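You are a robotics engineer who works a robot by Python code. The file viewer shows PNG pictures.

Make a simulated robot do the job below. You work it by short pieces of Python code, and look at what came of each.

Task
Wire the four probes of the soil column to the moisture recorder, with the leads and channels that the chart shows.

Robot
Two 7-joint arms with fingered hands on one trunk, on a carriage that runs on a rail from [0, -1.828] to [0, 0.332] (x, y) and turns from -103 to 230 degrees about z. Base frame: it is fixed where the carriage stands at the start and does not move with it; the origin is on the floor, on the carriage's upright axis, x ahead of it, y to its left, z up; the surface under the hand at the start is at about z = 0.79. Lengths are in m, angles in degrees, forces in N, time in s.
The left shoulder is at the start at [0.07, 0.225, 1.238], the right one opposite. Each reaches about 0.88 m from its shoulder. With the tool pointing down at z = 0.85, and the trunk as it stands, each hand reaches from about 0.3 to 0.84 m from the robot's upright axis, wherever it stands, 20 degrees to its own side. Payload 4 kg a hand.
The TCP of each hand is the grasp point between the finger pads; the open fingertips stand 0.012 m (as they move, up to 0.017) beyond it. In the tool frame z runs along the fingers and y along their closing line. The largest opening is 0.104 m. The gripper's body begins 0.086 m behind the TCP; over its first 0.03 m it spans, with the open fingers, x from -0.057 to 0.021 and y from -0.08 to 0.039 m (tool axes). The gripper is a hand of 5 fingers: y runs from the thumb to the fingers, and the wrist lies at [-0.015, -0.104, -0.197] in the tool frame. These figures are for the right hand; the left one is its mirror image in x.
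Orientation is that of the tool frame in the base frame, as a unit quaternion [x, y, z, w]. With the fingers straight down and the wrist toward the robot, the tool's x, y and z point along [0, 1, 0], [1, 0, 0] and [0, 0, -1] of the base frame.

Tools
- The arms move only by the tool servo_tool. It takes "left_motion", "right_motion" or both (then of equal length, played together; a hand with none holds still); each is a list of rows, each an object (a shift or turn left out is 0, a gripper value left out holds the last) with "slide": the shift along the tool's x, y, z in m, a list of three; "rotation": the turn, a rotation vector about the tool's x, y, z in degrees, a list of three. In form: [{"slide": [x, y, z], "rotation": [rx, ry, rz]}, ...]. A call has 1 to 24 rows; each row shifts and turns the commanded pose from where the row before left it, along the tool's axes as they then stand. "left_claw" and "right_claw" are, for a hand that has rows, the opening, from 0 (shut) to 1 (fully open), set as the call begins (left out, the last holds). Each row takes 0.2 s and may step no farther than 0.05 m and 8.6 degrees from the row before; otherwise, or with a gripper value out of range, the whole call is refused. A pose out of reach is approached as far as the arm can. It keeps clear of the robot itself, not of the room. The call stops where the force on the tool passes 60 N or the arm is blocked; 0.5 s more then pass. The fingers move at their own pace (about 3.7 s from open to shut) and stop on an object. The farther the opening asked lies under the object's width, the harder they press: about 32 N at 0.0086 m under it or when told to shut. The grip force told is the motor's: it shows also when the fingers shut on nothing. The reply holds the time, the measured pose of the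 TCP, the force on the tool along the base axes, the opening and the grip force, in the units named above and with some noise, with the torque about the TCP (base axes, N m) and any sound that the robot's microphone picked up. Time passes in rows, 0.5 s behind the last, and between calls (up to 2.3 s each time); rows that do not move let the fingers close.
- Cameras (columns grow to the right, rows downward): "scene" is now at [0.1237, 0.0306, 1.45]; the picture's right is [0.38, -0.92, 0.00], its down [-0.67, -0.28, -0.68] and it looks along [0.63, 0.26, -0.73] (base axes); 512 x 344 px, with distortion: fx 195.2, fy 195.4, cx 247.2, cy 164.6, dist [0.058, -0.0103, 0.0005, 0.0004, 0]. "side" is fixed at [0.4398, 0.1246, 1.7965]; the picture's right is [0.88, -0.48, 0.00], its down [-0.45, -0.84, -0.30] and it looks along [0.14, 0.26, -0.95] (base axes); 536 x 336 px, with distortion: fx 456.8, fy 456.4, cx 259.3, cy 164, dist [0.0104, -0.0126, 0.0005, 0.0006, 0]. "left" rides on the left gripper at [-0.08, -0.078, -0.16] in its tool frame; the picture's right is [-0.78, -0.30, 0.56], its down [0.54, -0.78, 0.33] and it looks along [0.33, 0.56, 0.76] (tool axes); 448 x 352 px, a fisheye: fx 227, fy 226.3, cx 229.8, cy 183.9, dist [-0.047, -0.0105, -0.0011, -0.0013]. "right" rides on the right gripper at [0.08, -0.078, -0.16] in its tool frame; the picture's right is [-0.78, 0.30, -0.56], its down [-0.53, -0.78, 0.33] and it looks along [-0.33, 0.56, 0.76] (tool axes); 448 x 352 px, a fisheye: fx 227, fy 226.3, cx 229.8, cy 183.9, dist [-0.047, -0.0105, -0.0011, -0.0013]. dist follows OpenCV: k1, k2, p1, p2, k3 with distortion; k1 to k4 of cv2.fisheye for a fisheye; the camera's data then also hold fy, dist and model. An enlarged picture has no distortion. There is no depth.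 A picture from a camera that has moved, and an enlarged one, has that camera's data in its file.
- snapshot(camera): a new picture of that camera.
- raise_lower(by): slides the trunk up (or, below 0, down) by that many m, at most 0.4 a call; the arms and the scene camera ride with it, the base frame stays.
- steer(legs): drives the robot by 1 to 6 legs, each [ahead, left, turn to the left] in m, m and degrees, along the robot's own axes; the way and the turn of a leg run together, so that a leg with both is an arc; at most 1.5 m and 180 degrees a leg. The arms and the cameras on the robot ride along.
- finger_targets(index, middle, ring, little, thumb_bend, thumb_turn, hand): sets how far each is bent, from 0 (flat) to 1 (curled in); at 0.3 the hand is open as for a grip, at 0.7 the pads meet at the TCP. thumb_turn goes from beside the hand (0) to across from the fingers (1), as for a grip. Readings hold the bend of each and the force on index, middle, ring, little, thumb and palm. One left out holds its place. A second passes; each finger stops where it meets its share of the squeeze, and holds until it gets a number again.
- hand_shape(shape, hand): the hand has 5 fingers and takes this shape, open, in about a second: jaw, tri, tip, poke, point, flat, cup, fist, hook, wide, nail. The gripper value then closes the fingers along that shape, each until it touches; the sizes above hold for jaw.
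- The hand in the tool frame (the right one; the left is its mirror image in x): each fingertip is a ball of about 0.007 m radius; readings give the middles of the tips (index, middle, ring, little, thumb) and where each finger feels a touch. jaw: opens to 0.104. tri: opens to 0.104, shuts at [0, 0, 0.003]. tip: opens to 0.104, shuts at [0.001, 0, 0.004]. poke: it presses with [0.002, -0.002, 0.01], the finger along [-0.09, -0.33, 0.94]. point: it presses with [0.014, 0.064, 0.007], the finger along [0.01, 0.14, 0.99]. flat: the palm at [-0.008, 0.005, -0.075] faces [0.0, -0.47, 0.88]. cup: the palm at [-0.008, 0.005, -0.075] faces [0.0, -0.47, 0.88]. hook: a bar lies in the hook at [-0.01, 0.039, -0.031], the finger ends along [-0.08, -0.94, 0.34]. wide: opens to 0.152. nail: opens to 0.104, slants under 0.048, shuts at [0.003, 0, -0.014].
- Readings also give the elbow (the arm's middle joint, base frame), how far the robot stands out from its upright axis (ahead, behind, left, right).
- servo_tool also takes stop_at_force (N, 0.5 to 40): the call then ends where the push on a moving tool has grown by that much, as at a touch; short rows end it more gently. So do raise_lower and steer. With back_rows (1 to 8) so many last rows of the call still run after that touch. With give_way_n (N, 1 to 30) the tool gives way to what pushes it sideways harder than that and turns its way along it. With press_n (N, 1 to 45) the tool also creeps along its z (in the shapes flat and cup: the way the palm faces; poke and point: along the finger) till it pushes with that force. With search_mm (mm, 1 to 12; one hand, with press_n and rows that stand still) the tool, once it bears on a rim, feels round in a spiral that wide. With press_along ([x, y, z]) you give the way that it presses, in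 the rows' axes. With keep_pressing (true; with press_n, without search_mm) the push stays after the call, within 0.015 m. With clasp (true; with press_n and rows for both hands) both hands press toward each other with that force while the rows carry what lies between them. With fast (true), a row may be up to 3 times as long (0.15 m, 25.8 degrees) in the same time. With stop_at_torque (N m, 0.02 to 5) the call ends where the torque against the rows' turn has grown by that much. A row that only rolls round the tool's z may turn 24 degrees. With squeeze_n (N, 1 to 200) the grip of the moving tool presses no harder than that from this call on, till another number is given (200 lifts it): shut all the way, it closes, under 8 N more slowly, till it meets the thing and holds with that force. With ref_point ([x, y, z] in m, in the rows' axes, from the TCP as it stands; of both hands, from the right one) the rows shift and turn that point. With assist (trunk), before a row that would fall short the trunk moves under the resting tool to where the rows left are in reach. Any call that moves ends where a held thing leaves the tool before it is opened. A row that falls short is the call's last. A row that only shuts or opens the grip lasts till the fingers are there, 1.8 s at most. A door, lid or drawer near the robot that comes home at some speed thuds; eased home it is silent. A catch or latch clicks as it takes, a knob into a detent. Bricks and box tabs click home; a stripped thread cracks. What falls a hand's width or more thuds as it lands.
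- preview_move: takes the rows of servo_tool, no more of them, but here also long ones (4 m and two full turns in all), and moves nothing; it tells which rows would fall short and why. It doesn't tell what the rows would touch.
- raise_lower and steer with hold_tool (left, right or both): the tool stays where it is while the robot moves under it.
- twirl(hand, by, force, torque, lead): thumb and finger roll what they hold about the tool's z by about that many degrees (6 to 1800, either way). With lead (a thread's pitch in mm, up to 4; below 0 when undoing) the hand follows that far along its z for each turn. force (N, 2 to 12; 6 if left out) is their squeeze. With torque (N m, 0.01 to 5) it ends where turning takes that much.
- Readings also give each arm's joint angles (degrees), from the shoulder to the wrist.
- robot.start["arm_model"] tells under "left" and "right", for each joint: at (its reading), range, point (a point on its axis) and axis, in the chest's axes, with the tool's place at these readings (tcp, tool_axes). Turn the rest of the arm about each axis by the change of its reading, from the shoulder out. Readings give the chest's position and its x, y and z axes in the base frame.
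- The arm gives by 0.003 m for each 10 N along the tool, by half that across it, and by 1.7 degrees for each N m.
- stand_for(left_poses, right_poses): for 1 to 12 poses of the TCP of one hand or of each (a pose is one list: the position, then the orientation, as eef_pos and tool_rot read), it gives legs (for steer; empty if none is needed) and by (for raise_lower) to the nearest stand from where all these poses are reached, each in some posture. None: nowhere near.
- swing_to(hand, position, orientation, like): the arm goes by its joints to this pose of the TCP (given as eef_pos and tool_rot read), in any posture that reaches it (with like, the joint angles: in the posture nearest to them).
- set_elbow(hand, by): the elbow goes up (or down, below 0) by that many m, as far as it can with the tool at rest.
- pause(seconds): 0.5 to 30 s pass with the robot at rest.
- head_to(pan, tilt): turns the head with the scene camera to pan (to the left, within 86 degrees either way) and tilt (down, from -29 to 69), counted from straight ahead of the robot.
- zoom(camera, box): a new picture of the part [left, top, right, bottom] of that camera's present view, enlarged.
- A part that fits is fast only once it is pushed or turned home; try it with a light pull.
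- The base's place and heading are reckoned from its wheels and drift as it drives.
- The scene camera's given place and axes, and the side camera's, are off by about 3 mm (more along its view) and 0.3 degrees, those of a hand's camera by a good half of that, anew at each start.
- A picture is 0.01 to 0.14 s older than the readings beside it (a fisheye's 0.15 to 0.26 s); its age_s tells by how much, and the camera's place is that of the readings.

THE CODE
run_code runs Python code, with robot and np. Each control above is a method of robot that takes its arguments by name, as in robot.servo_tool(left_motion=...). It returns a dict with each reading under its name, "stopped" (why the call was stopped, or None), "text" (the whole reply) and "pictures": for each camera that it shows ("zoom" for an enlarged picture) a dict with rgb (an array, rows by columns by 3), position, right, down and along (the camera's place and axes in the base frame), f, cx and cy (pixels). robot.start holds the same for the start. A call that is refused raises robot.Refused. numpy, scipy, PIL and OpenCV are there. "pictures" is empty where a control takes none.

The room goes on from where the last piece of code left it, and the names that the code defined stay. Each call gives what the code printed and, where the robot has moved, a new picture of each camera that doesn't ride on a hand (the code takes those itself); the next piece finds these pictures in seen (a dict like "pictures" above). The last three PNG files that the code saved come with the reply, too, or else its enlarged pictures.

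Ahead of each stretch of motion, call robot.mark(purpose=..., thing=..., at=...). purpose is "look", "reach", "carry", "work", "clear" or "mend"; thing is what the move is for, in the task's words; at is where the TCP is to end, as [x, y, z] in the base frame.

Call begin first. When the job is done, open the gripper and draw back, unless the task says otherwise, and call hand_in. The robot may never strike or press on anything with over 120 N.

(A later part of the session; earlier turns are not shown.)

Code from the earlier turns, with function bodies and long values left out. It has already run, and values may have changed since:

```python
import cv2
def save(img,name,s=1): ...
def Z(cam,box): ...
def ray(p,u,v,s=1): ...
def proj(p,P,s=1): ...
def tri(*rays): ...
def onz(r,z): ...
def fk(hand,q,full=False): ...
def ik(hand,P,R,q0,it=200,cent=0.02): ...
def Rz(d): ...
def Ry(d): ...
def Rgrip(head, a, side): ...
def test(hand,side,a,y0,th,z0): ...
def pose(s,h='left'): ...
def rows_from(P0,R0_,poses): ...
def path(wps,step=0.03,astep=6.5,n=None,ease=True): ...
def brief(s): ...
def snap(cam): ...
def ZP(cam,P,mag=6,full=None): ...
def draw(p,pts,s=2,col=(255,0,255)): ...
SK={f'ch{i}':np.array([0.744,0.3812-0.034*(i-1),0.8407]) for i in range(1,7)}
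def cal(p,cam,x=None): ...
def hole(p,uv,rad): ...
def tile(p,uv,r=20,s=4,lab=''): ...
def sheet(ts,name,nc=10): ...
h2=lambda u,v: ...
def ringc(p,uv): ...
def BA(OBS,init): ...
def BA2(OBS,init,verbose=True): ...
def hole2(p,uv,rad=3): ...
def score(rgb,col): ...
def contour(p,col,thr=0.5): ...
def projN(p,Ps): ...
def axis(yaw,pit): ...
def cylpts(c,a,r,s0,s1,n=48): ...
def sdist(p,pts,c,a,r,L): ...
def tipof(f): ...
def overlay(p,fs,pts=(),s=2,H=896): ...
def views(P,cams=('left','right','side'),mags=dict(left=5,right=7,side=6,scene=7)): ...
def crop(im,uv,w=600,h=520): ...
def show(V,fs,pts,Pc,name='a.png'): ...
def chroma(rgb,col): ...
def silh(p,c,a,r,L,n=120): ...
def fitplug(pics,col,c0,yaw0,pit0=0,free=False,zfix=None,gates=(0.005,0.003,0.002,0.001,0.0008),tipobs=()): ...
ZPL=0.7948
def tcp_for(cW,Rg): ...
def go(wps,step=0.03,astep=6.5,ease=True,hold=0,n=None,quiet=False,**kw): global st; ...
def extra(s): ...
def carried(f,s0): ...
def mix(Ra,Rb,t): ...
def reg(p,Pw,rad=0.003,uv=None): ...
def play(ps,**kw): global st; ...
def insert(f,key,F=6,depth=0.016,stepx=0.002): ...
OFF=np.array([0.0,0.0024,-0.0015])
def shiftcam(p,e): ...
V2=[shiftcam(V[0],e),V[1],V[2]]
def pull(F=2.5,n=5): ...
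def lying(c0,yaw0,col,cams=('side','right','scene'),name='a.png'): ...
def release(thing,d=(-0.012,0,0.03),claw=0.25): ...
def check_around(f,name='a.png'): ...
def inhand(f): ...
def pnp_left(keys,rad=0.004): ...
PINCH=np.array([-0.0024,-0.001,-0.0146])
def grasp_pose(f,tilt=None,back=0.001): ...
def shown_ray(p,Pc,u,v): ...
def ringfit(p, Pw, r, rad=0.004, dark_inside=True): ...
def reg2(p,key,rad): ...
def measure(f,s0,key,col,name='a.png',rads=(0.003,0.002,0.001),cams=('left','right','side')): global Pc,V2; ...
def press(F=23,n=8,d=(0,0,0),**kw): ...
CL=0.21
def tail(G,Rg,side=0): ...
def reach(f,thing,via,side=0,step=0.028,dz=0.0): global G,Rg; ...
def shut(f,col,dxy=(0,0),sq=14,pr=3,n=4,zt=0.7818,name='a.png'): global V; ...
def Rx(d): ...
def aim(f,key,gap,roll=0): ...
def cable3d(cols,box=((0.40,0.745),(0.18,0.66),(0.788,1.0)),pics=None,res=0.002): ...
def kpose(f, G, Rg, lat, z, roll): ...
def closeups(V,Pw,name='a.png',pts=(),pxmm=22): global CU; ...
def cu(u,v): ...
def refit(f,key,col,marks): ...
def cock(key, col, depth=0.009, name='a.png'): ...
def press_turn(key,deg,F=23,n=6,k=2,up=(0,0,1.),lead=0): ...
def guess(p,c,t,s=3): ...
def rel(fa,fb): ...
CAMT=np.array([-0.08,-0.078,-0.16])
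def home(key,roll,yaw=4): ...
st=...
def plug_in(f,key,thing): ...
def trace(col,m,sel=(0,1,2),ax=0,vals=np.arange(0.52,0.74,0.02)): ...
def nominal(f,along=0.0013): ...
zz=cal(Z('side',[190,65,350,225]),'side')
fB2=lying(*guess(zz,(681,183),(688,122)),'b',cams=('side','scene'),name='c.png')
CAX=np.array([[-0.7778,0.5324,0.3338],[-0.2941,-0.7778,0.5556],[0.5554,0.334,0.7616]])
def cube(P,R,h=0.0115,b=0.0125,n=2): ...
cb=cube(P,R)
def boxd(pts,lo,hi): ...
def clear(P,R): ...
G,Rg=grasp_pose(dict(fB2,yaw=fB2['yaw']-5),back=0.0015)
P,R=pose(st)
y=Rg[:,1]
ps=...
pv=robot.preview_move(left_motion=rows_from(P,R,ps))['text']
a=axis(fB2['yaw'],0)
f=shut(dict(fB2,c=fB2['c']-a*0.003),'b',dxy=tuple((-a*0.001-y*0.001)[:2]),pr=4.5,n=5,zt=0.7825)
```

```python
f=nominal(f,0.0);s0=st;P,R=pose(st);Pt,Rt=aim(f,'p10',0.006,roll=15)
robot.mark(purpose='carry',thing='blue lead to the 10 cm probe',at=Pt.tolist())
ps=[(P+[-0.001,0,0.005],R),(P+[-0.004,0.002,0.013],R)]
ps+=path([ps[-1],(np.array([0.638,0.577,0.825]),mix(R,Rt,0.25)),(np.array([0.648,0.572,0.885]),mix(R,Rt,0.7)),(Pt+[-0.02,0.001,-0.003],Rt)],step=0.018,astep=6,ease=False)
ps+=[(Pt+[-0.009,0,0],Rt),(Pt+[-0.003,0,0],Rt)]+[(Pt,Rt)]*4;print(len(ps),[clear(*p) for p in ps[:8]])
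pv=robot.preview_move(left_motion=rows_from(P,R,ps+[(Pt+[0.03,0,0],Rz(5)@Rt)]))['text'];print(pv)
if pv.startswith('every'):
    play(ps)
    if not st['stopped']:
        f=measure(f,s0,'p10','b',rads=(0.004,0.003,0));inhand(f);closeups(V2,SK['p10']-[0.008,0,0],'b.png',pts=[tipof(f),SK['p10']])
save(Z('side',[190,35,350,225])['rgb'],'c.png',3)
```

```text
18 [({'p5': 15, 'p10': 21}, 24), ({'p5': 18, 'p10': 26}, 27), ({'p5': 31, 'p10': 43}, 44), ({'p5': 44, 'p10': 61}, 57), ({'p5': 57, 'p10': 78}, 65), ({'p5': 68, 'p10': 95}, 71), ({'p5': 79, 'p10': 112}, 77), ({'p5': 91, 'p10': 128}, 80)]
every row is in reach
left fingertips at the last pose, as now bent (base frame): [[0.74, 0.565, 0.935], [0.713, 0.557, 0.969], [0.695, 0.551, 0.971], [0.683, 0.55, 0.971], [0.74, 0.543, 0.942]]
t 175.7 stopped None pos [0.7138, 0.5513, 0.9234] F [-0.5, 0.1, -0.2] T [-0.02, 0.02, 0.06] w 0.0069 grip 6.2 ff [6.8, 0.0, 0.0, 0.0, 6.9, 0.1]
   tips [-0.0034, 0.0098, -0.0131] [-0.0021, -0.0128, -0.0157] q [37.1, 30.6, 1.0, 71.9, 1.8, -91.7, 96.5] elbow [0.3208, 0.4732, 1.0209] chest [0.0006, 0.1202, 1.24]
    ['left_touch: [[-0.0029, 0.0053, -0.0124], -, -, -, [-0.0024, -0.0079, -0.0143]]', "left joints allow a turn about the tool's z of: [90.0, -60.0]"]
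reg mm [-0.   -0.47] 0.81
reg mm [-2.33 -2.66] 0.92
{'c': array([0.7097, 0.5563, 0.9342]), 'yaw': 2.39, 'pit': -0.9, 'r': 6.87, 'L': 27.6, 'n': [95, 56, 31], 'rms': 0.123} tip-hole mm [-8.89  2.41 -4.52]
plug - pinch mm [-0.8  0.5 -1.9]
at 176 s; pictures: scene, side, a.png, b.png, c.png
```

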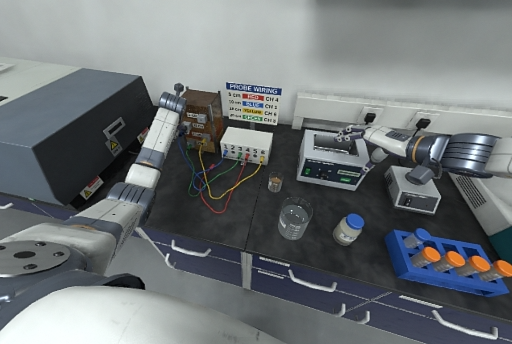

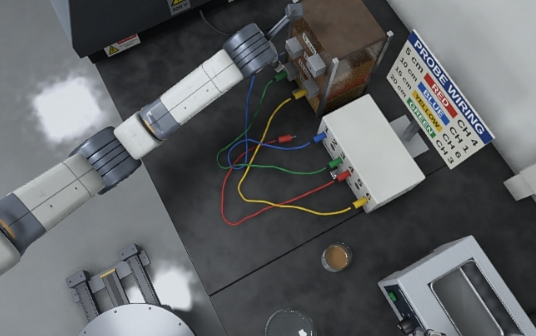

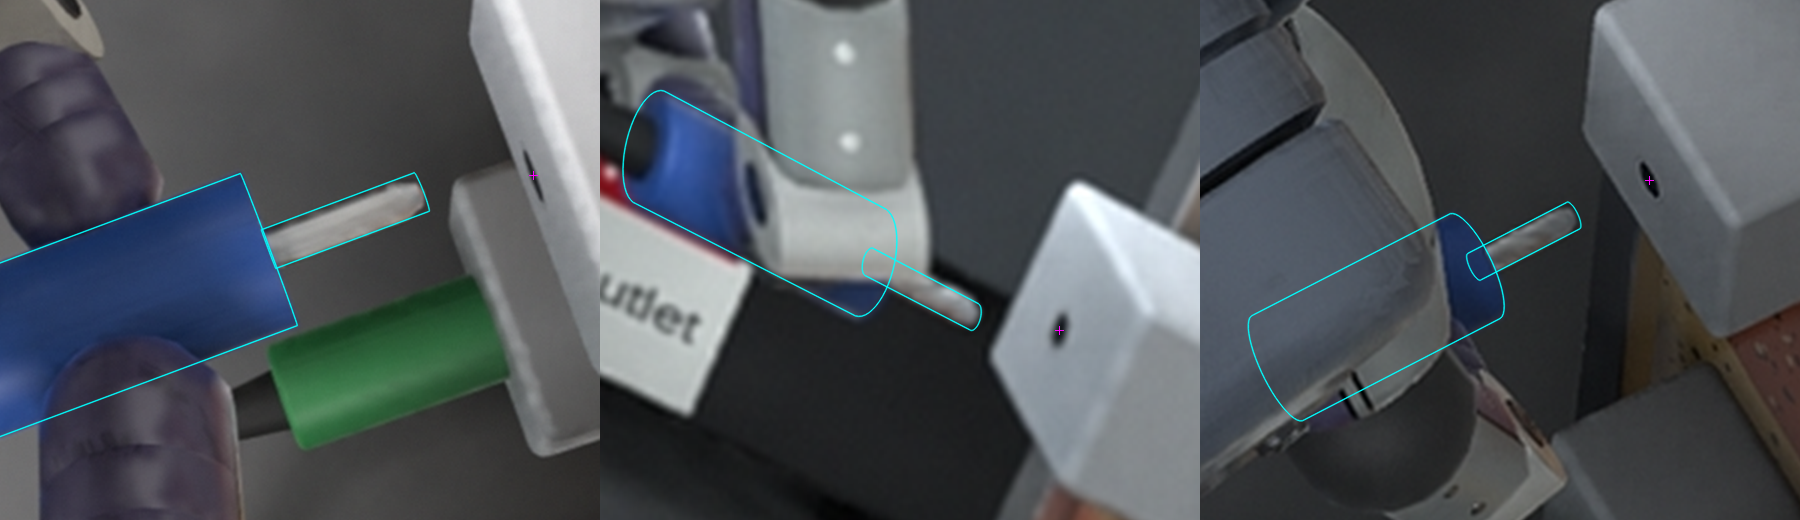

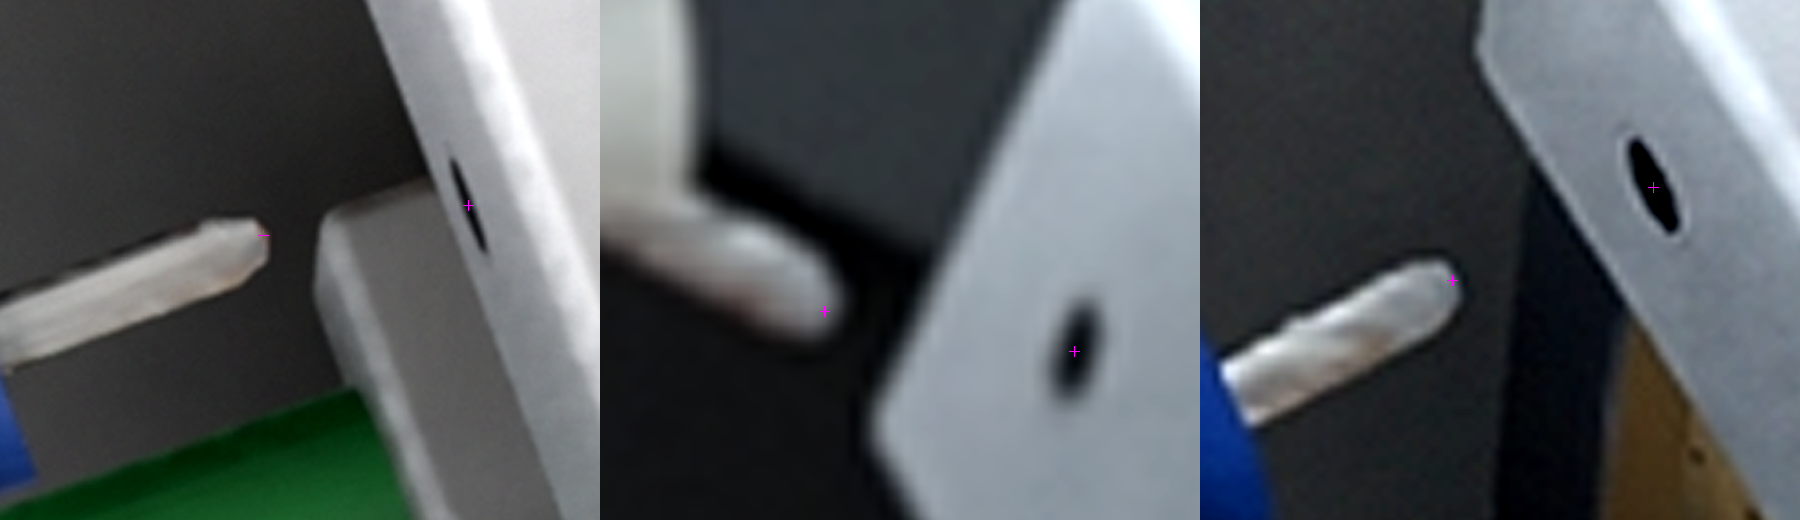

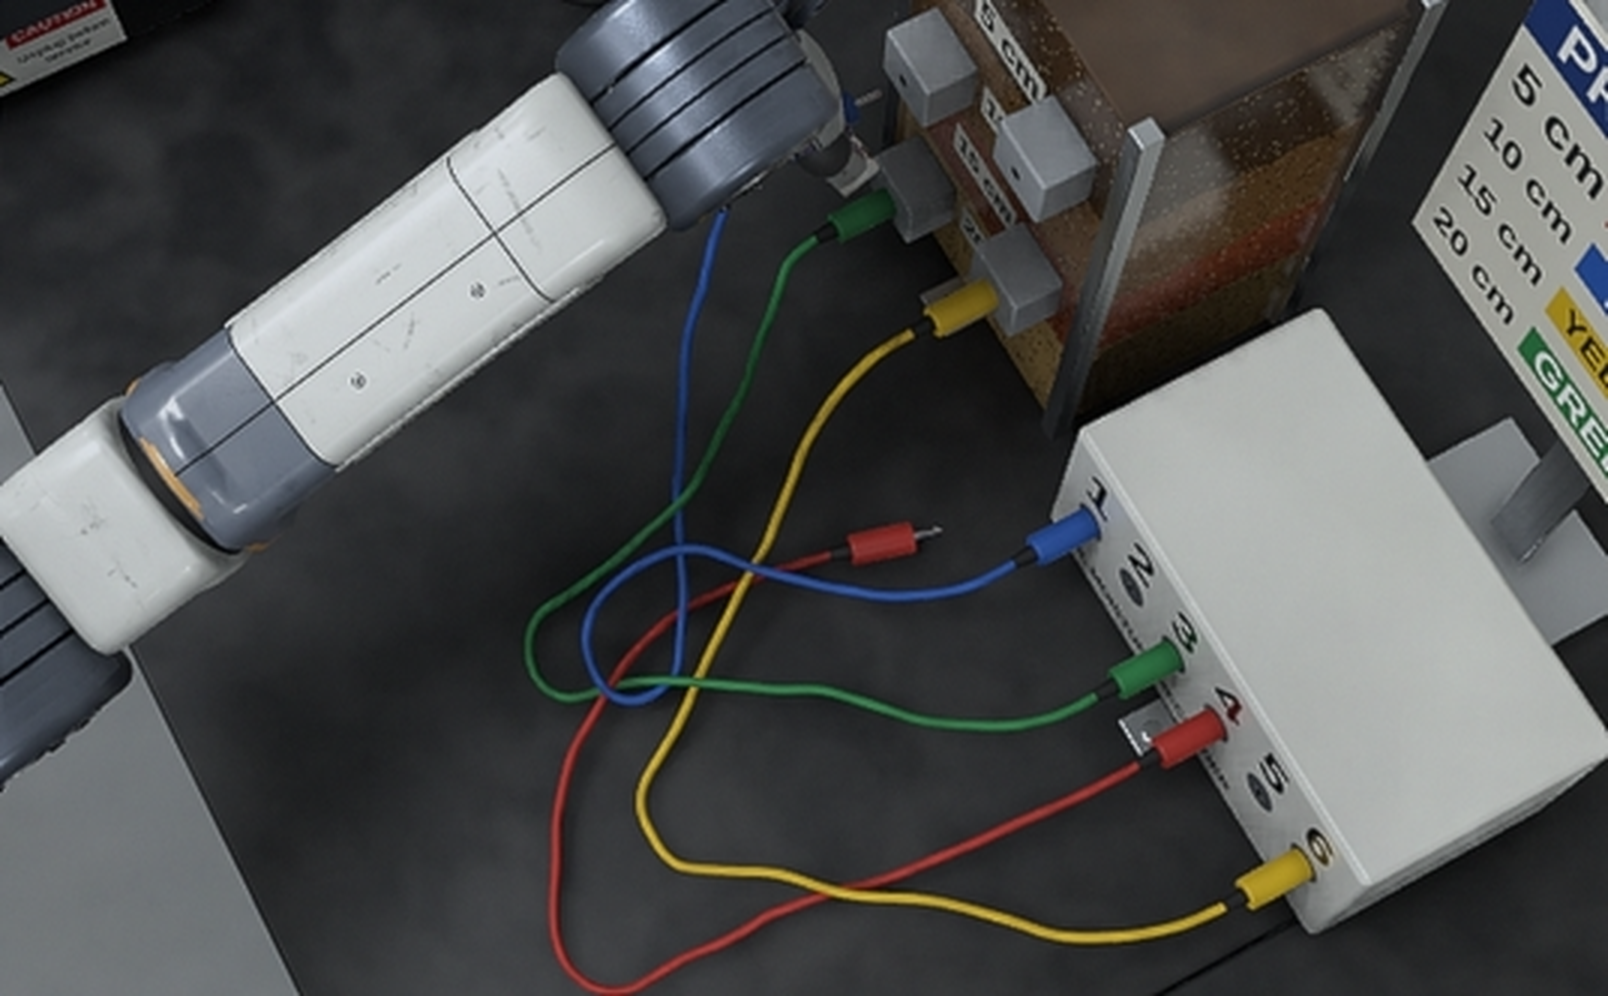

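```python
print(f)
print(pose(st)[0], (tipof(f)-SK['p10'])*1000)
V2=views(SK['p10']-[0.015,0,0])
closeups(V2,SK['p10']-[0.008,0,0],'b.png',pts=[tipof(f),SK['p10']])
```

```text
{'c': array([0.7097, 0.5563, 0.9342]), 'yaw': 2.39, 'pit': -0.9, 'r': 6.87, 'L': 27.6, 'n': [95, 56, 31], 'rms': 0.123}
[0.7138 0.5513 0.9234] [-8.8857  2.4106 -4.52  ]
at 176 s; pictures: b.png
```

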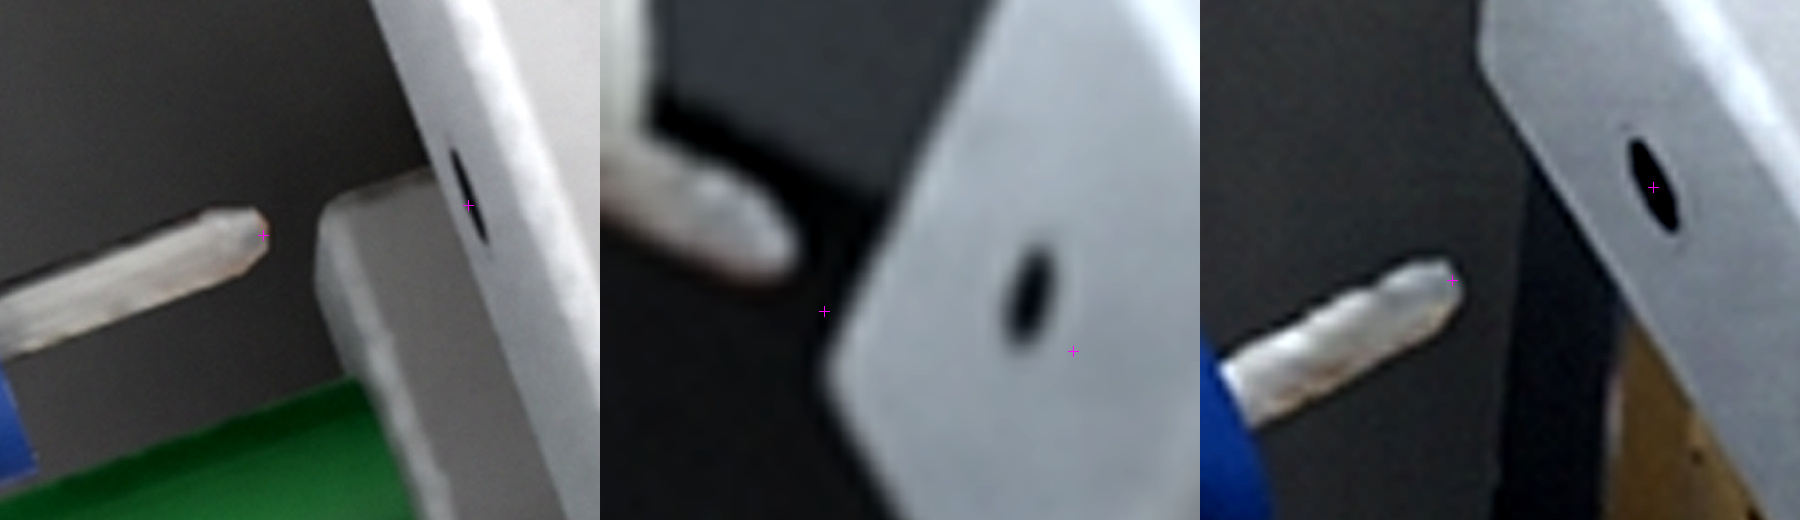

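```python
V2=[reg2(p,'p10',r) if r else p for p,r in zip(V2,(0.004,0.004,0))]
closeups(V2,SK['p10']-[0.008,0,0],'b.png',pts=[tipof(f),SK['p10']])
```

```text
reg mm [ 0.04 -0.41] 0.75
reg mm [-1.87 -2.54] 0.92
at 176 s; pictures: b.png
```

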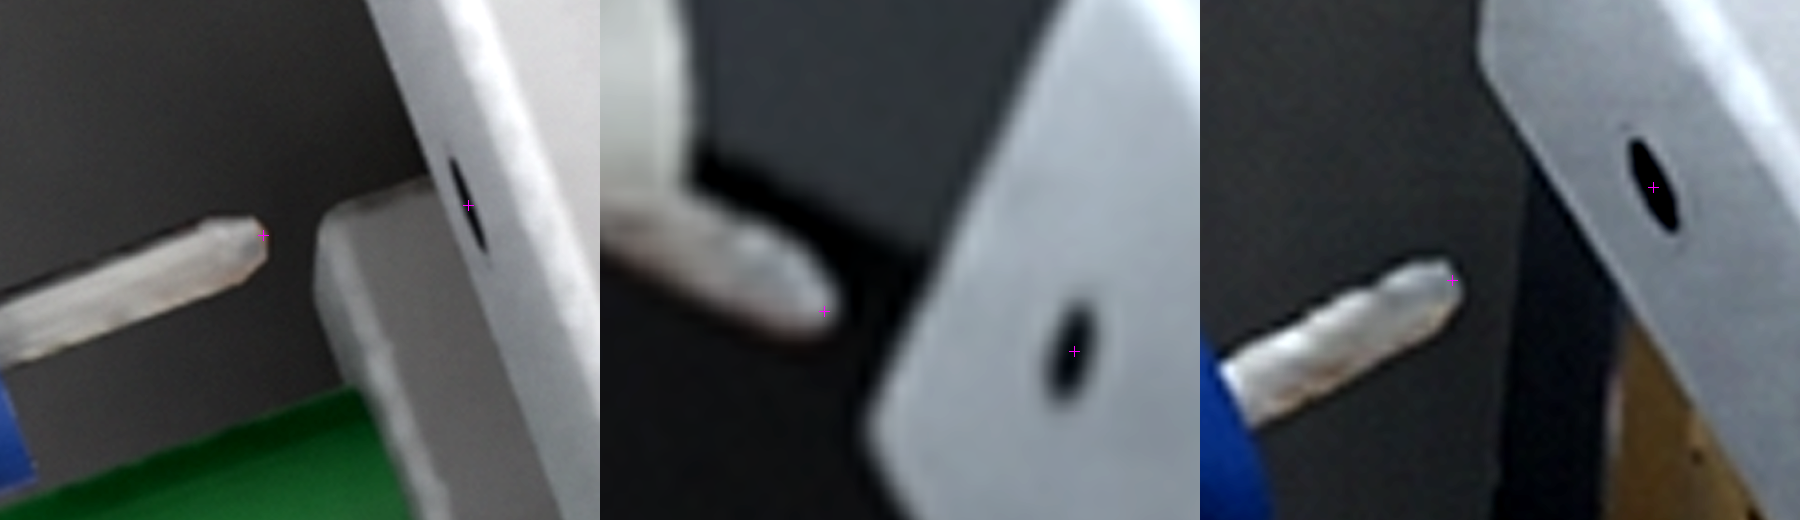

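```python
ok=plug_in(f,'p10','blue plug into the 10 cm probe');print(ok)
if ok: pull(3,6)
V=views(SK['p10']-[0.015,0,0]);show(V,[],[SK['p10']],SK['p10']-[0.015,0,0],'a.png')
```

```text
t 177.3 stopped None pos [0.7262, 0.5511, 0.9274] F [-2.1, -0.3, -0.2] T [-0.01, -0.04, -0.02] w 0.0069 grip 5.8 ff [6.6, 0.1, 0.0, 0.1, 7.2, 0.0]
   tips [-0.0034, 0.0098, -0.0131] [-0.0021, -0.0128, -0.0157] q [38.9, 30.7, 0.6, 69.5, 2.7, -89.1, 94.1] elbow [0.3278, 0.4749, 1.0271] chest [0.0003, 0.1202, 1.24]
    ['left_touch: [[-0.0034, 0.0061, -0.012], -, -, -, [-0.001, -0.0084, -0.0135]]', "left joints allow a turn about the tool's z of: [90.0, -60.0]"]
depth mm 3.514342563829098
t 178.8 stopped None pos [0.7276, 0.552, 0.9273] F [-3.4, -1.4, -0.8] T [0.02, -0.04, 0.0] w 0.006 grip 31.6 ff [26.9, 0.0, 0.0, 0.0, 27.0, 0.1]
   tips [-0.0032, 0.009, -0.0127] [-0.0014, -0.012, -0.0152] q [39.2, 30.5, 0.4, 68.9, 2.5, -88.9, 94.2] elbow [0.3281, 0.4702, 1.0264] chest [0.0001, 0.12, 1.24]
    ['left_touch: [[-0.0021, 0.0058, -0.0123], -, -, -, [-0.0026, -0.0079, -0.0134]]', "left joints allow a turn about the tool's z of: [90.0, -60.0]"]
depth mm 4.914342563829166
t 180.8 stopped None pos [0.7387, 0.55, 0.929] F [-19.7, -3.0, -0.9] T [0.02, -0.21, 0.1] w 0.0053 grip 32.5 ff [30.5, 0.0, 0.0, 0.1, 30.3, 0.1]
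   tips [-0.0034, 0.0101, -0.0135] [0.0004, -0.0117, -0.016] q [43.1, 28.9, -0.9, 63.4, -0.8, -88.4, 97.8] elbow [0.3448, 0.4587, 1.0368] chest [-0.0038, 0.1187, 1.2389]
    ['left_touch: [[-0.0031, 0.0062, -0.011], -, -, -, [-0.0023, -0.0081, -0.0123]]', "left joints allow a turn about the tool's z of: [90.0, -40.0]", 'heard: snap']
   moved mm [11.1 -2.   1.7]
depth mm 16.014342563829164
True
t 182.2 stopped None pos [0.7366, 0.5484, 0.9274] F [4.8, 0.1, -0.3] T [-0.03, 0.06, -0.04] w 0.0052 grip 32.3 ff [29.4, 0.1, 0.1, 0.1, 28.4, 0.1]
   tips [-0.0043, 0.0099, -0.0129] [-0.002, -0.0121, -0.0148] q [41.5, 29.1, -0.2, 66.2, -0.4, -89.3, 97.7] elbow [0.3363, 0.4626, 1.0299] chest [0.0005, 0.1198, 1.2412]
    ['left_touch: [[-0.0044, 0.0065, -0.0125], -, -, -, [-0.0041, -0.0083, -0.0122]]', "left joints allow a turn about the tool's z of: [90.0, -50.0]"]
   moved mm [-2.1 -1.6 -1.6]
at 182 s; pictures: scene, side, a.png
```

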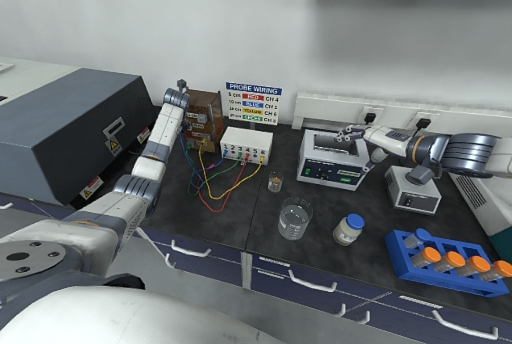

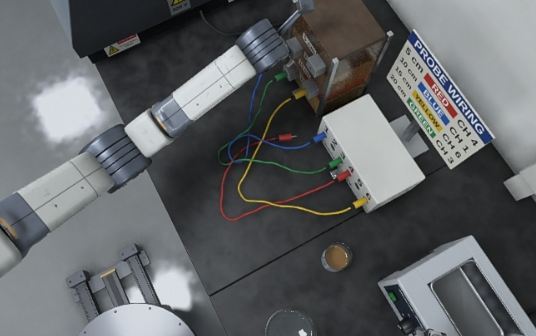

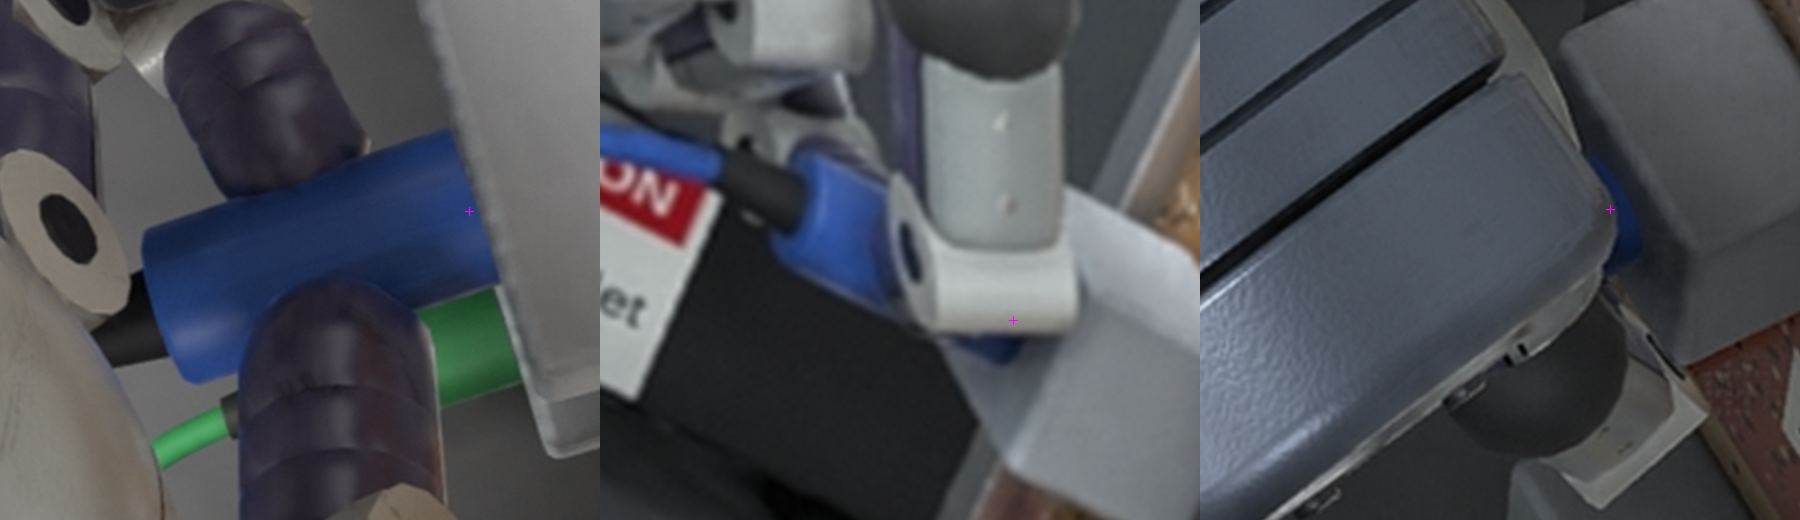

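```python
zz=cal(Z('side',[190,35,350,225]),'side');save(zz['rgb'],'b.png',3);print(zz['rgb'].shape)
zs=cal(Z('scene',[170,120,270,215]),'scene');save(zs['rgb'],'c.png',3)
print(OFF,PINCH,CAMT,ZPL)
```

```text
(332, 536, 3)
[ 0.      0.0024 -0.0015] [-0.0024 -0.001  -0.0146] [-0.08  -0.078 -0.16 ] 0.7948
at 182 s; pictures: b.png, c.png
```

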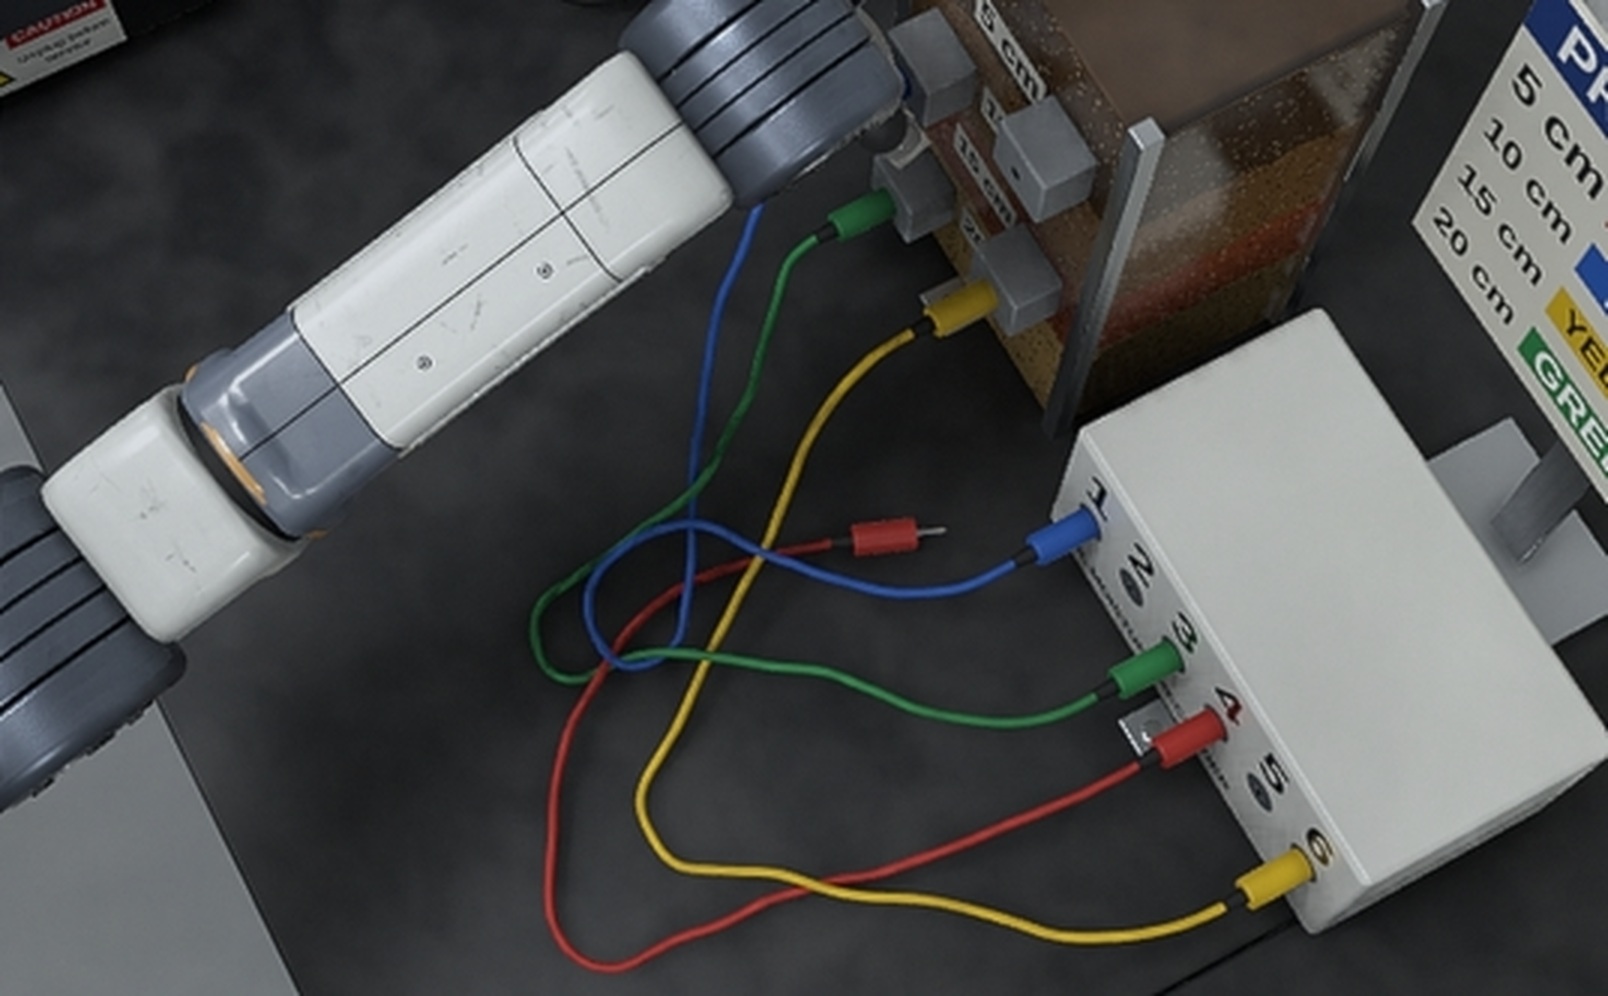

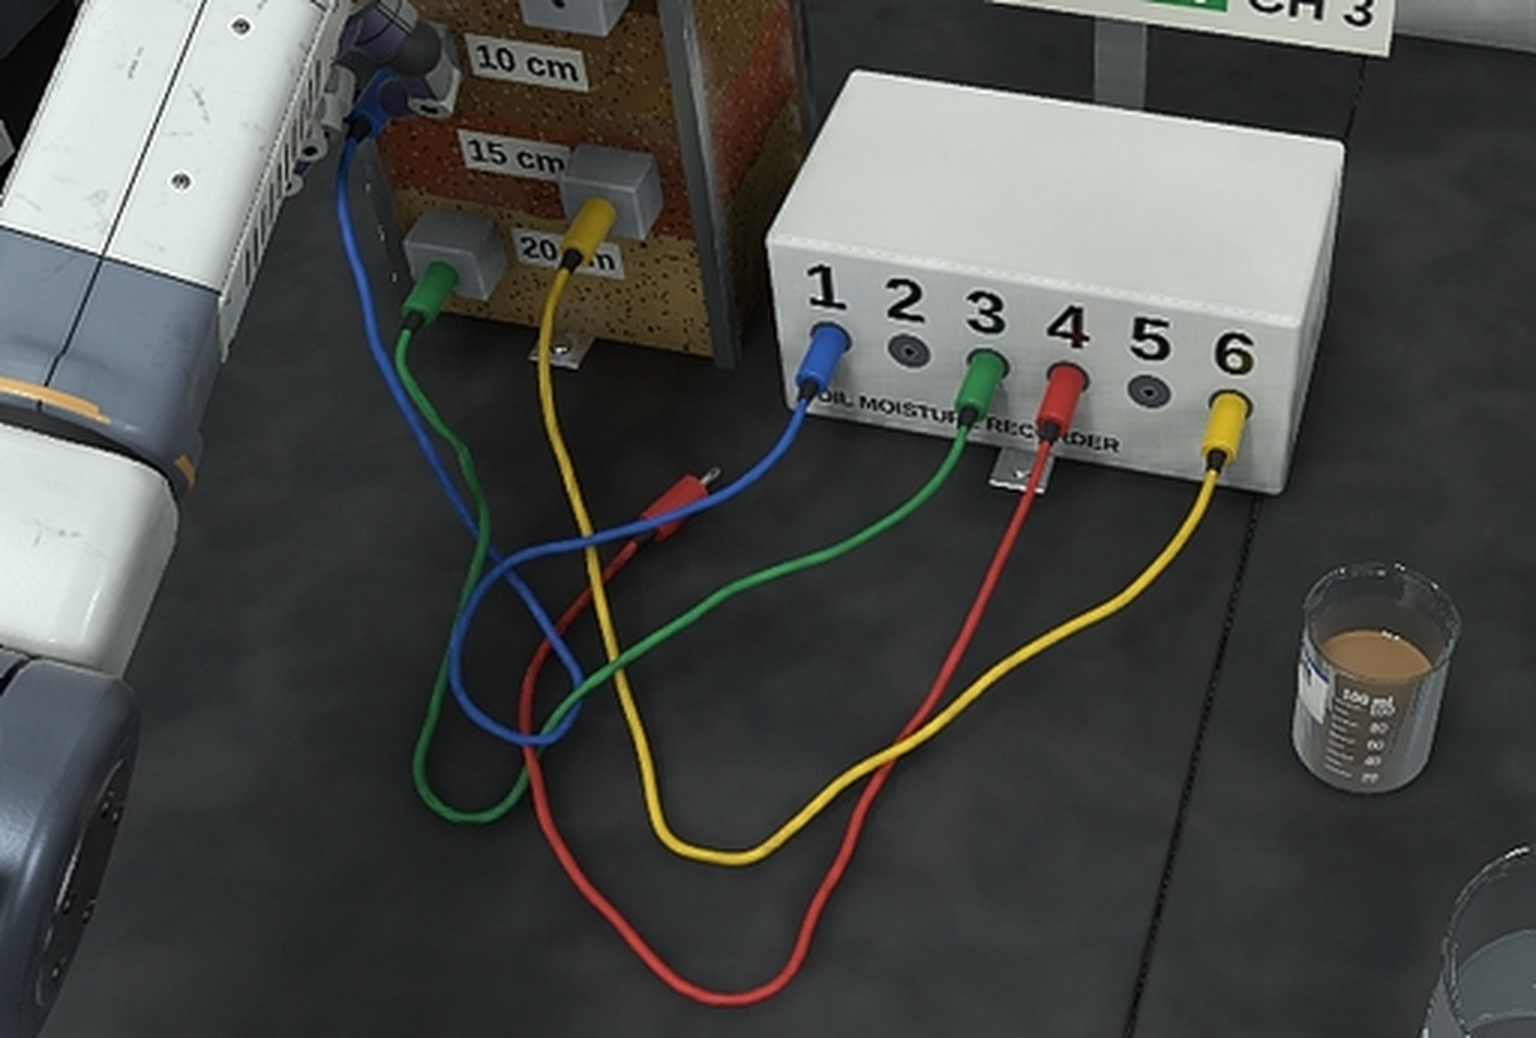

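```python
fr=lying(*guess(zz,(884,537),(944,529)),'r')
C3,pics=cable3d('bygr')
trace('b',lambda Y:(Y[:,1]<0.47)&(Y[:,1]>0.33)&(Y[:,2]>0.812),vals=np.arange(0.56,0.72,0.015))
trace('y',lambda Y:(Y[:,1]>0.36),vals=np.arange(0.56,0.72,0.015))
trace('b',lambda Y:(Y[:,1]>0.46),vals=np.arange(0.58,0.72,0.015))
trace('g',lambda Y:(Y[:,1]>0.44),vals=np.arange(0.56,0.72,0.015))
save(pics[2]['rgb'],'b.png',3)
```

```text
{'c': array([0.6766, 0.4291, 0.7948]), 'yaw': -21.56, 'pit': -0.0, 'r': 6.87, 'L': 27.6, 'n': [120, 101, 89], 'rms': 0.156}
b [0.56  0.464 0.834] [0.002 0.002 0.003] 38
b [0.574 0.432 0.822] [0.002 0.017 0.009] 83
b [0.59  0.452 0.836] [0.002 0.006 0.007] 120
b [0.604 0.452 0.84 ] [0.002 0.005 0.004] 59
b [0.622 0.428 0.838] [0.001 0.004 0.003] 38
b [0.634 0.416 0.835] [0.002 0.004 0.004] 62
b [0.65  0.4   0.834] [0.002 0.004 0.004] 68
b [0.664 0.39  0.834] [0.002 0.003 0.003] 54
b [0.68  0.384 0.834] [0.002 0.003 0.004] 58
b [0.694 0.38  0.836] [0.002 0.002 0.003] 49
b [0.708 0.381 0.836] [0.001 0.002 0.003] 18
y [0.56  0.398 0.806] [0.002 0.002 0.004] 60
y [0.574 0.408 0.811] [0.001 0.002 0.003] 44
y [0.59 0.42 0.82] [0.002 0.002 0.004] 56
y [0.604 0.428 0.828] [0.002 0.002 0.004] 57
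y [0.622 0.438 0.842] [0.001 0.001 0.003] 19
y [0.634 0.448 0.85 ] [0.002 0.002 0.005] 64
y [0.65  0.46  0.862] [0.002 0.002 0.005] 64
y [0.664 0.468 0.87 ] [0.002 0.002 0.003] 46
y [0.68  0.472 0.88 ] [0.002 0.002 0.003] 50
y [0.694 0.474 0.886] [0.002 0.002 0.003] 40
b [0.58  0.466 0.838] [0.002 0.002 0.003] 25
b [0.594 0.462 0.838] [0.002 0.002 0.004] 49
b [0.61  0.484 0.858] [0.002 0.003 0.005] 56
b [0.624 0.5   0.874] [0.002 0.003 0.006] 88
b [0.64  0.518 0.894] [0.002 0.003 0.006] 90
b [0.654 0.528 0.908] [0.002 0.002 0.004] 61
b [0.67 0.54 0.92] [0.002 0.002 0.003] 35
g [0.68  0.54  0.836] [0.002 0.002 0.002] 15
g [0.692 0.55  0.836] [0.001 0.002 0.002] 7
at 182 s; pictures: a.png, b.png
```

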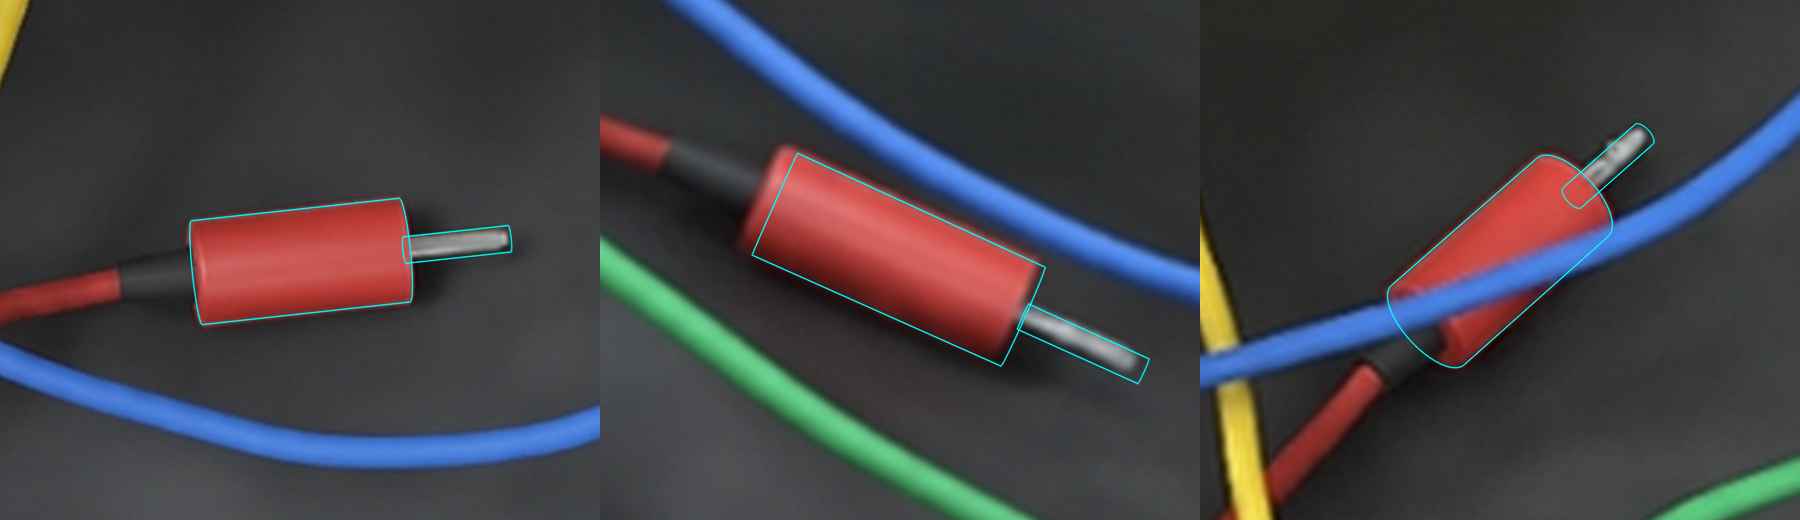

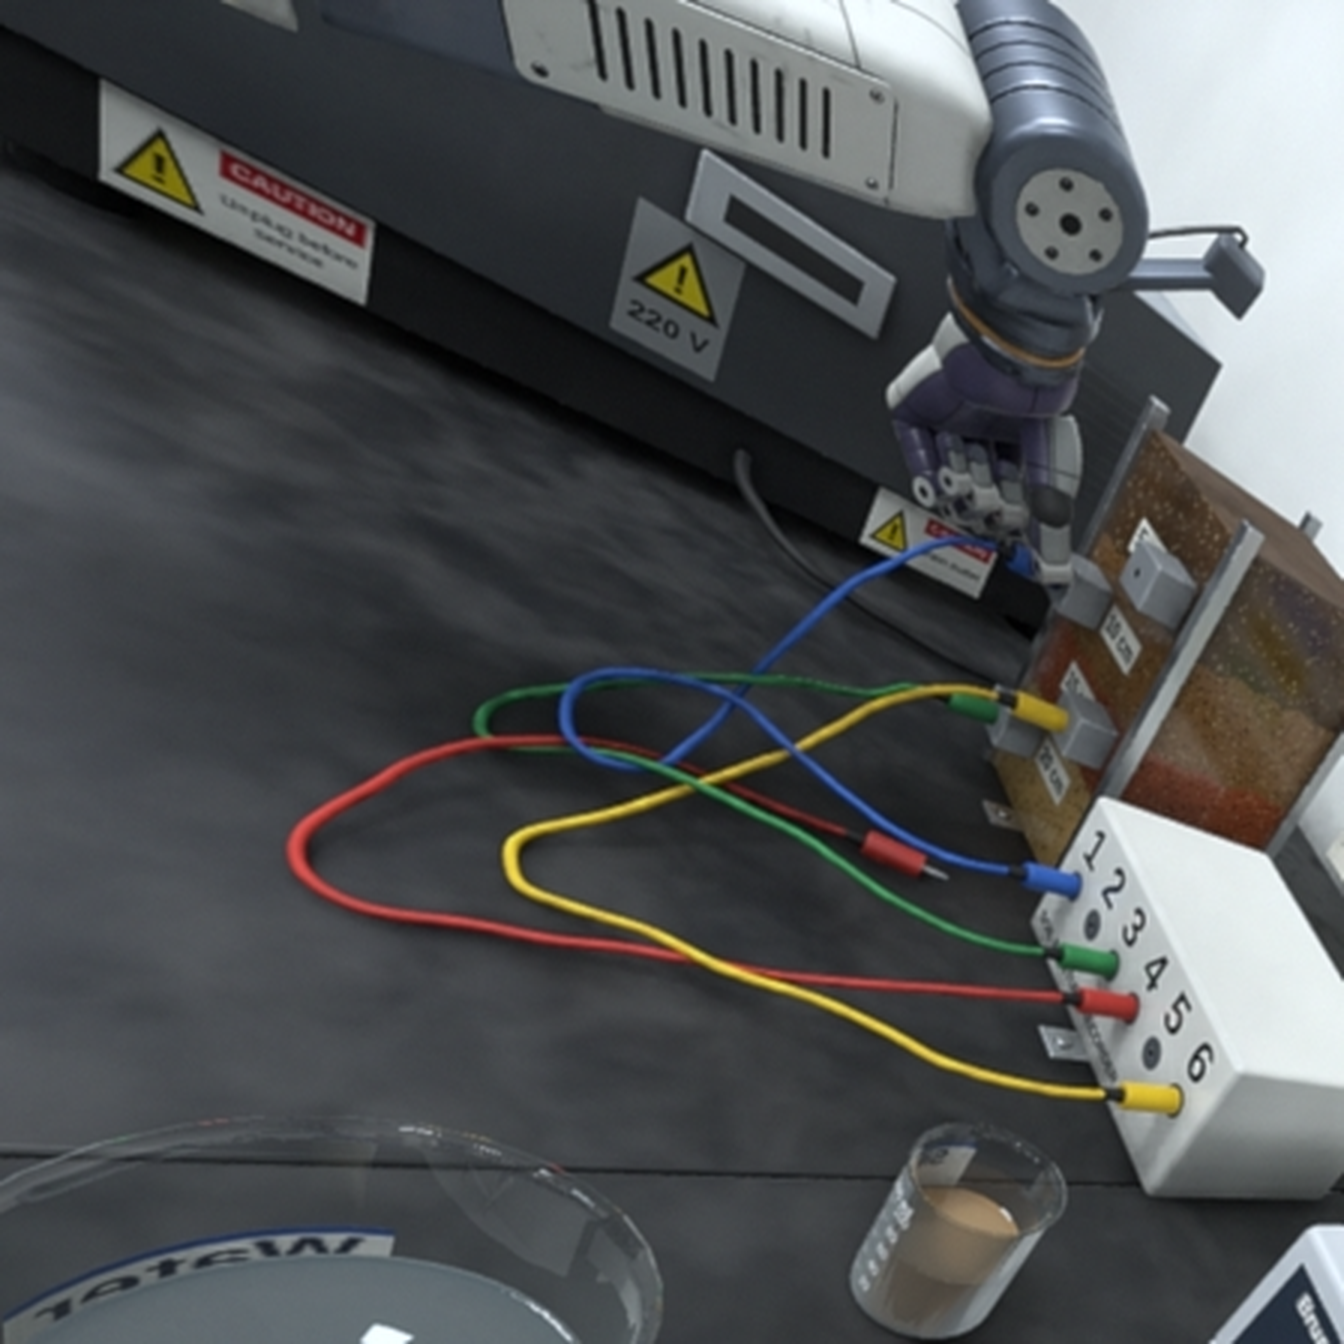

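```python
P,R=pose(st);print(st['left_fingertips'])
Pk=P+OFF+R@[0.025,0.01,-0.035]
Vh=[cal(ZP('right',Pk,9),'right'),cal(ZP('scene',Pk,10),'scene')]
ims=[]
for p in Vh:
    pts=[P+OFF+R@np.array(t) for t in st['left_fingertips']]
    im=draw(p,pts,2)
    for X in [(0.011,0.025,-0.022),(0.028,0.025,-0.026),(0.047,0.02,-0.04)]:
        u,v=proj(p,P+OFF+R@np.array(X),2);cv2.circle(im,(int(u),int(v)),5,(0,255,255),1)
    ims.append(im)
H=max(i.shape[0] for i in ims);save(np.hstack([np.pad(i,((0,H-i.shape[0]),(0,0),(0,0))) for i in ims]),'a.png');print([i.shape for i in ims])
for tl in (25,20,15):
    G,Rg=grasp_pose(fr,tl,back=0.0015)
    print(tl,G,clear(G,Rg),[round((G+OFF+Rg@np.array(X))[2],4) for X in [(0.011,0.025,-0.022),(0.028,0.025,-0.026),(0.047,0.02,-0.04)]])
    print(robot.preview_move(left_motion=rows_from(P,R,[(G+[0,0,0.13],Rg),(G,Rg)]))['text'][:300])
```

```text
[[-0.0043, 0.0099, -0.0129], [0.0082, -0.0028, -0.0589], [0.0251, -0.0041, -0.0662], [0.0369, -0.0046, -0.0708], [-0.002, -0.0121, -0.0148]]
[(896, 896, 3), (692, 1024, 3)]
25 [0.6793 0.4267 0.7821] ({'p5': 130, 'p10': 196}, 100) [np.float64(0.7958), np.float64(0.7923), np.float64(0.7969)]
every row is in reach
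left fingertips at the last pose, as now bent (base frame): [[0.679, 0.438, 0.796], [0.646, 0.437, 0.832], [0.628, 0.443, 0.832], [0.616, 0.447, 0.831], [0.668, 0.419, 0.797]]
20 [0.6782 0.4272 0.7818] ({'p5': 125, 'p10': 194}, 86) [np.float64(0.7972), np.float64(0.7951), np.float64(0.8018)]
every row is in reach
left fingertips at the last pose, as now bent (base frame): [[0.678, 0.438, 0.796], [0.649, 0.436, 0.835], [0.631, 0.442, 0.836], [0.619, 0.446, 0.836], [0.668, 0.419, 0.797]]
15 [0.677  0.4276 0.7816] ({'p5': 121, 'p10': 194}, 73) [np.float64(0.7985), np.float64(0.7979), np.float64(0.8066)]
every row is in reach
left fingertips at the last pose, as now bent (base frame): [[0.678, 0.438, 0.795], [0.652, 0.435, 0.837], [0.634, 0.441, 0.839], [0.622, 0.444, 0.841], [0.668, 0.419, 0.797]]
at 182 s; pictures: scene, side, a.png
```

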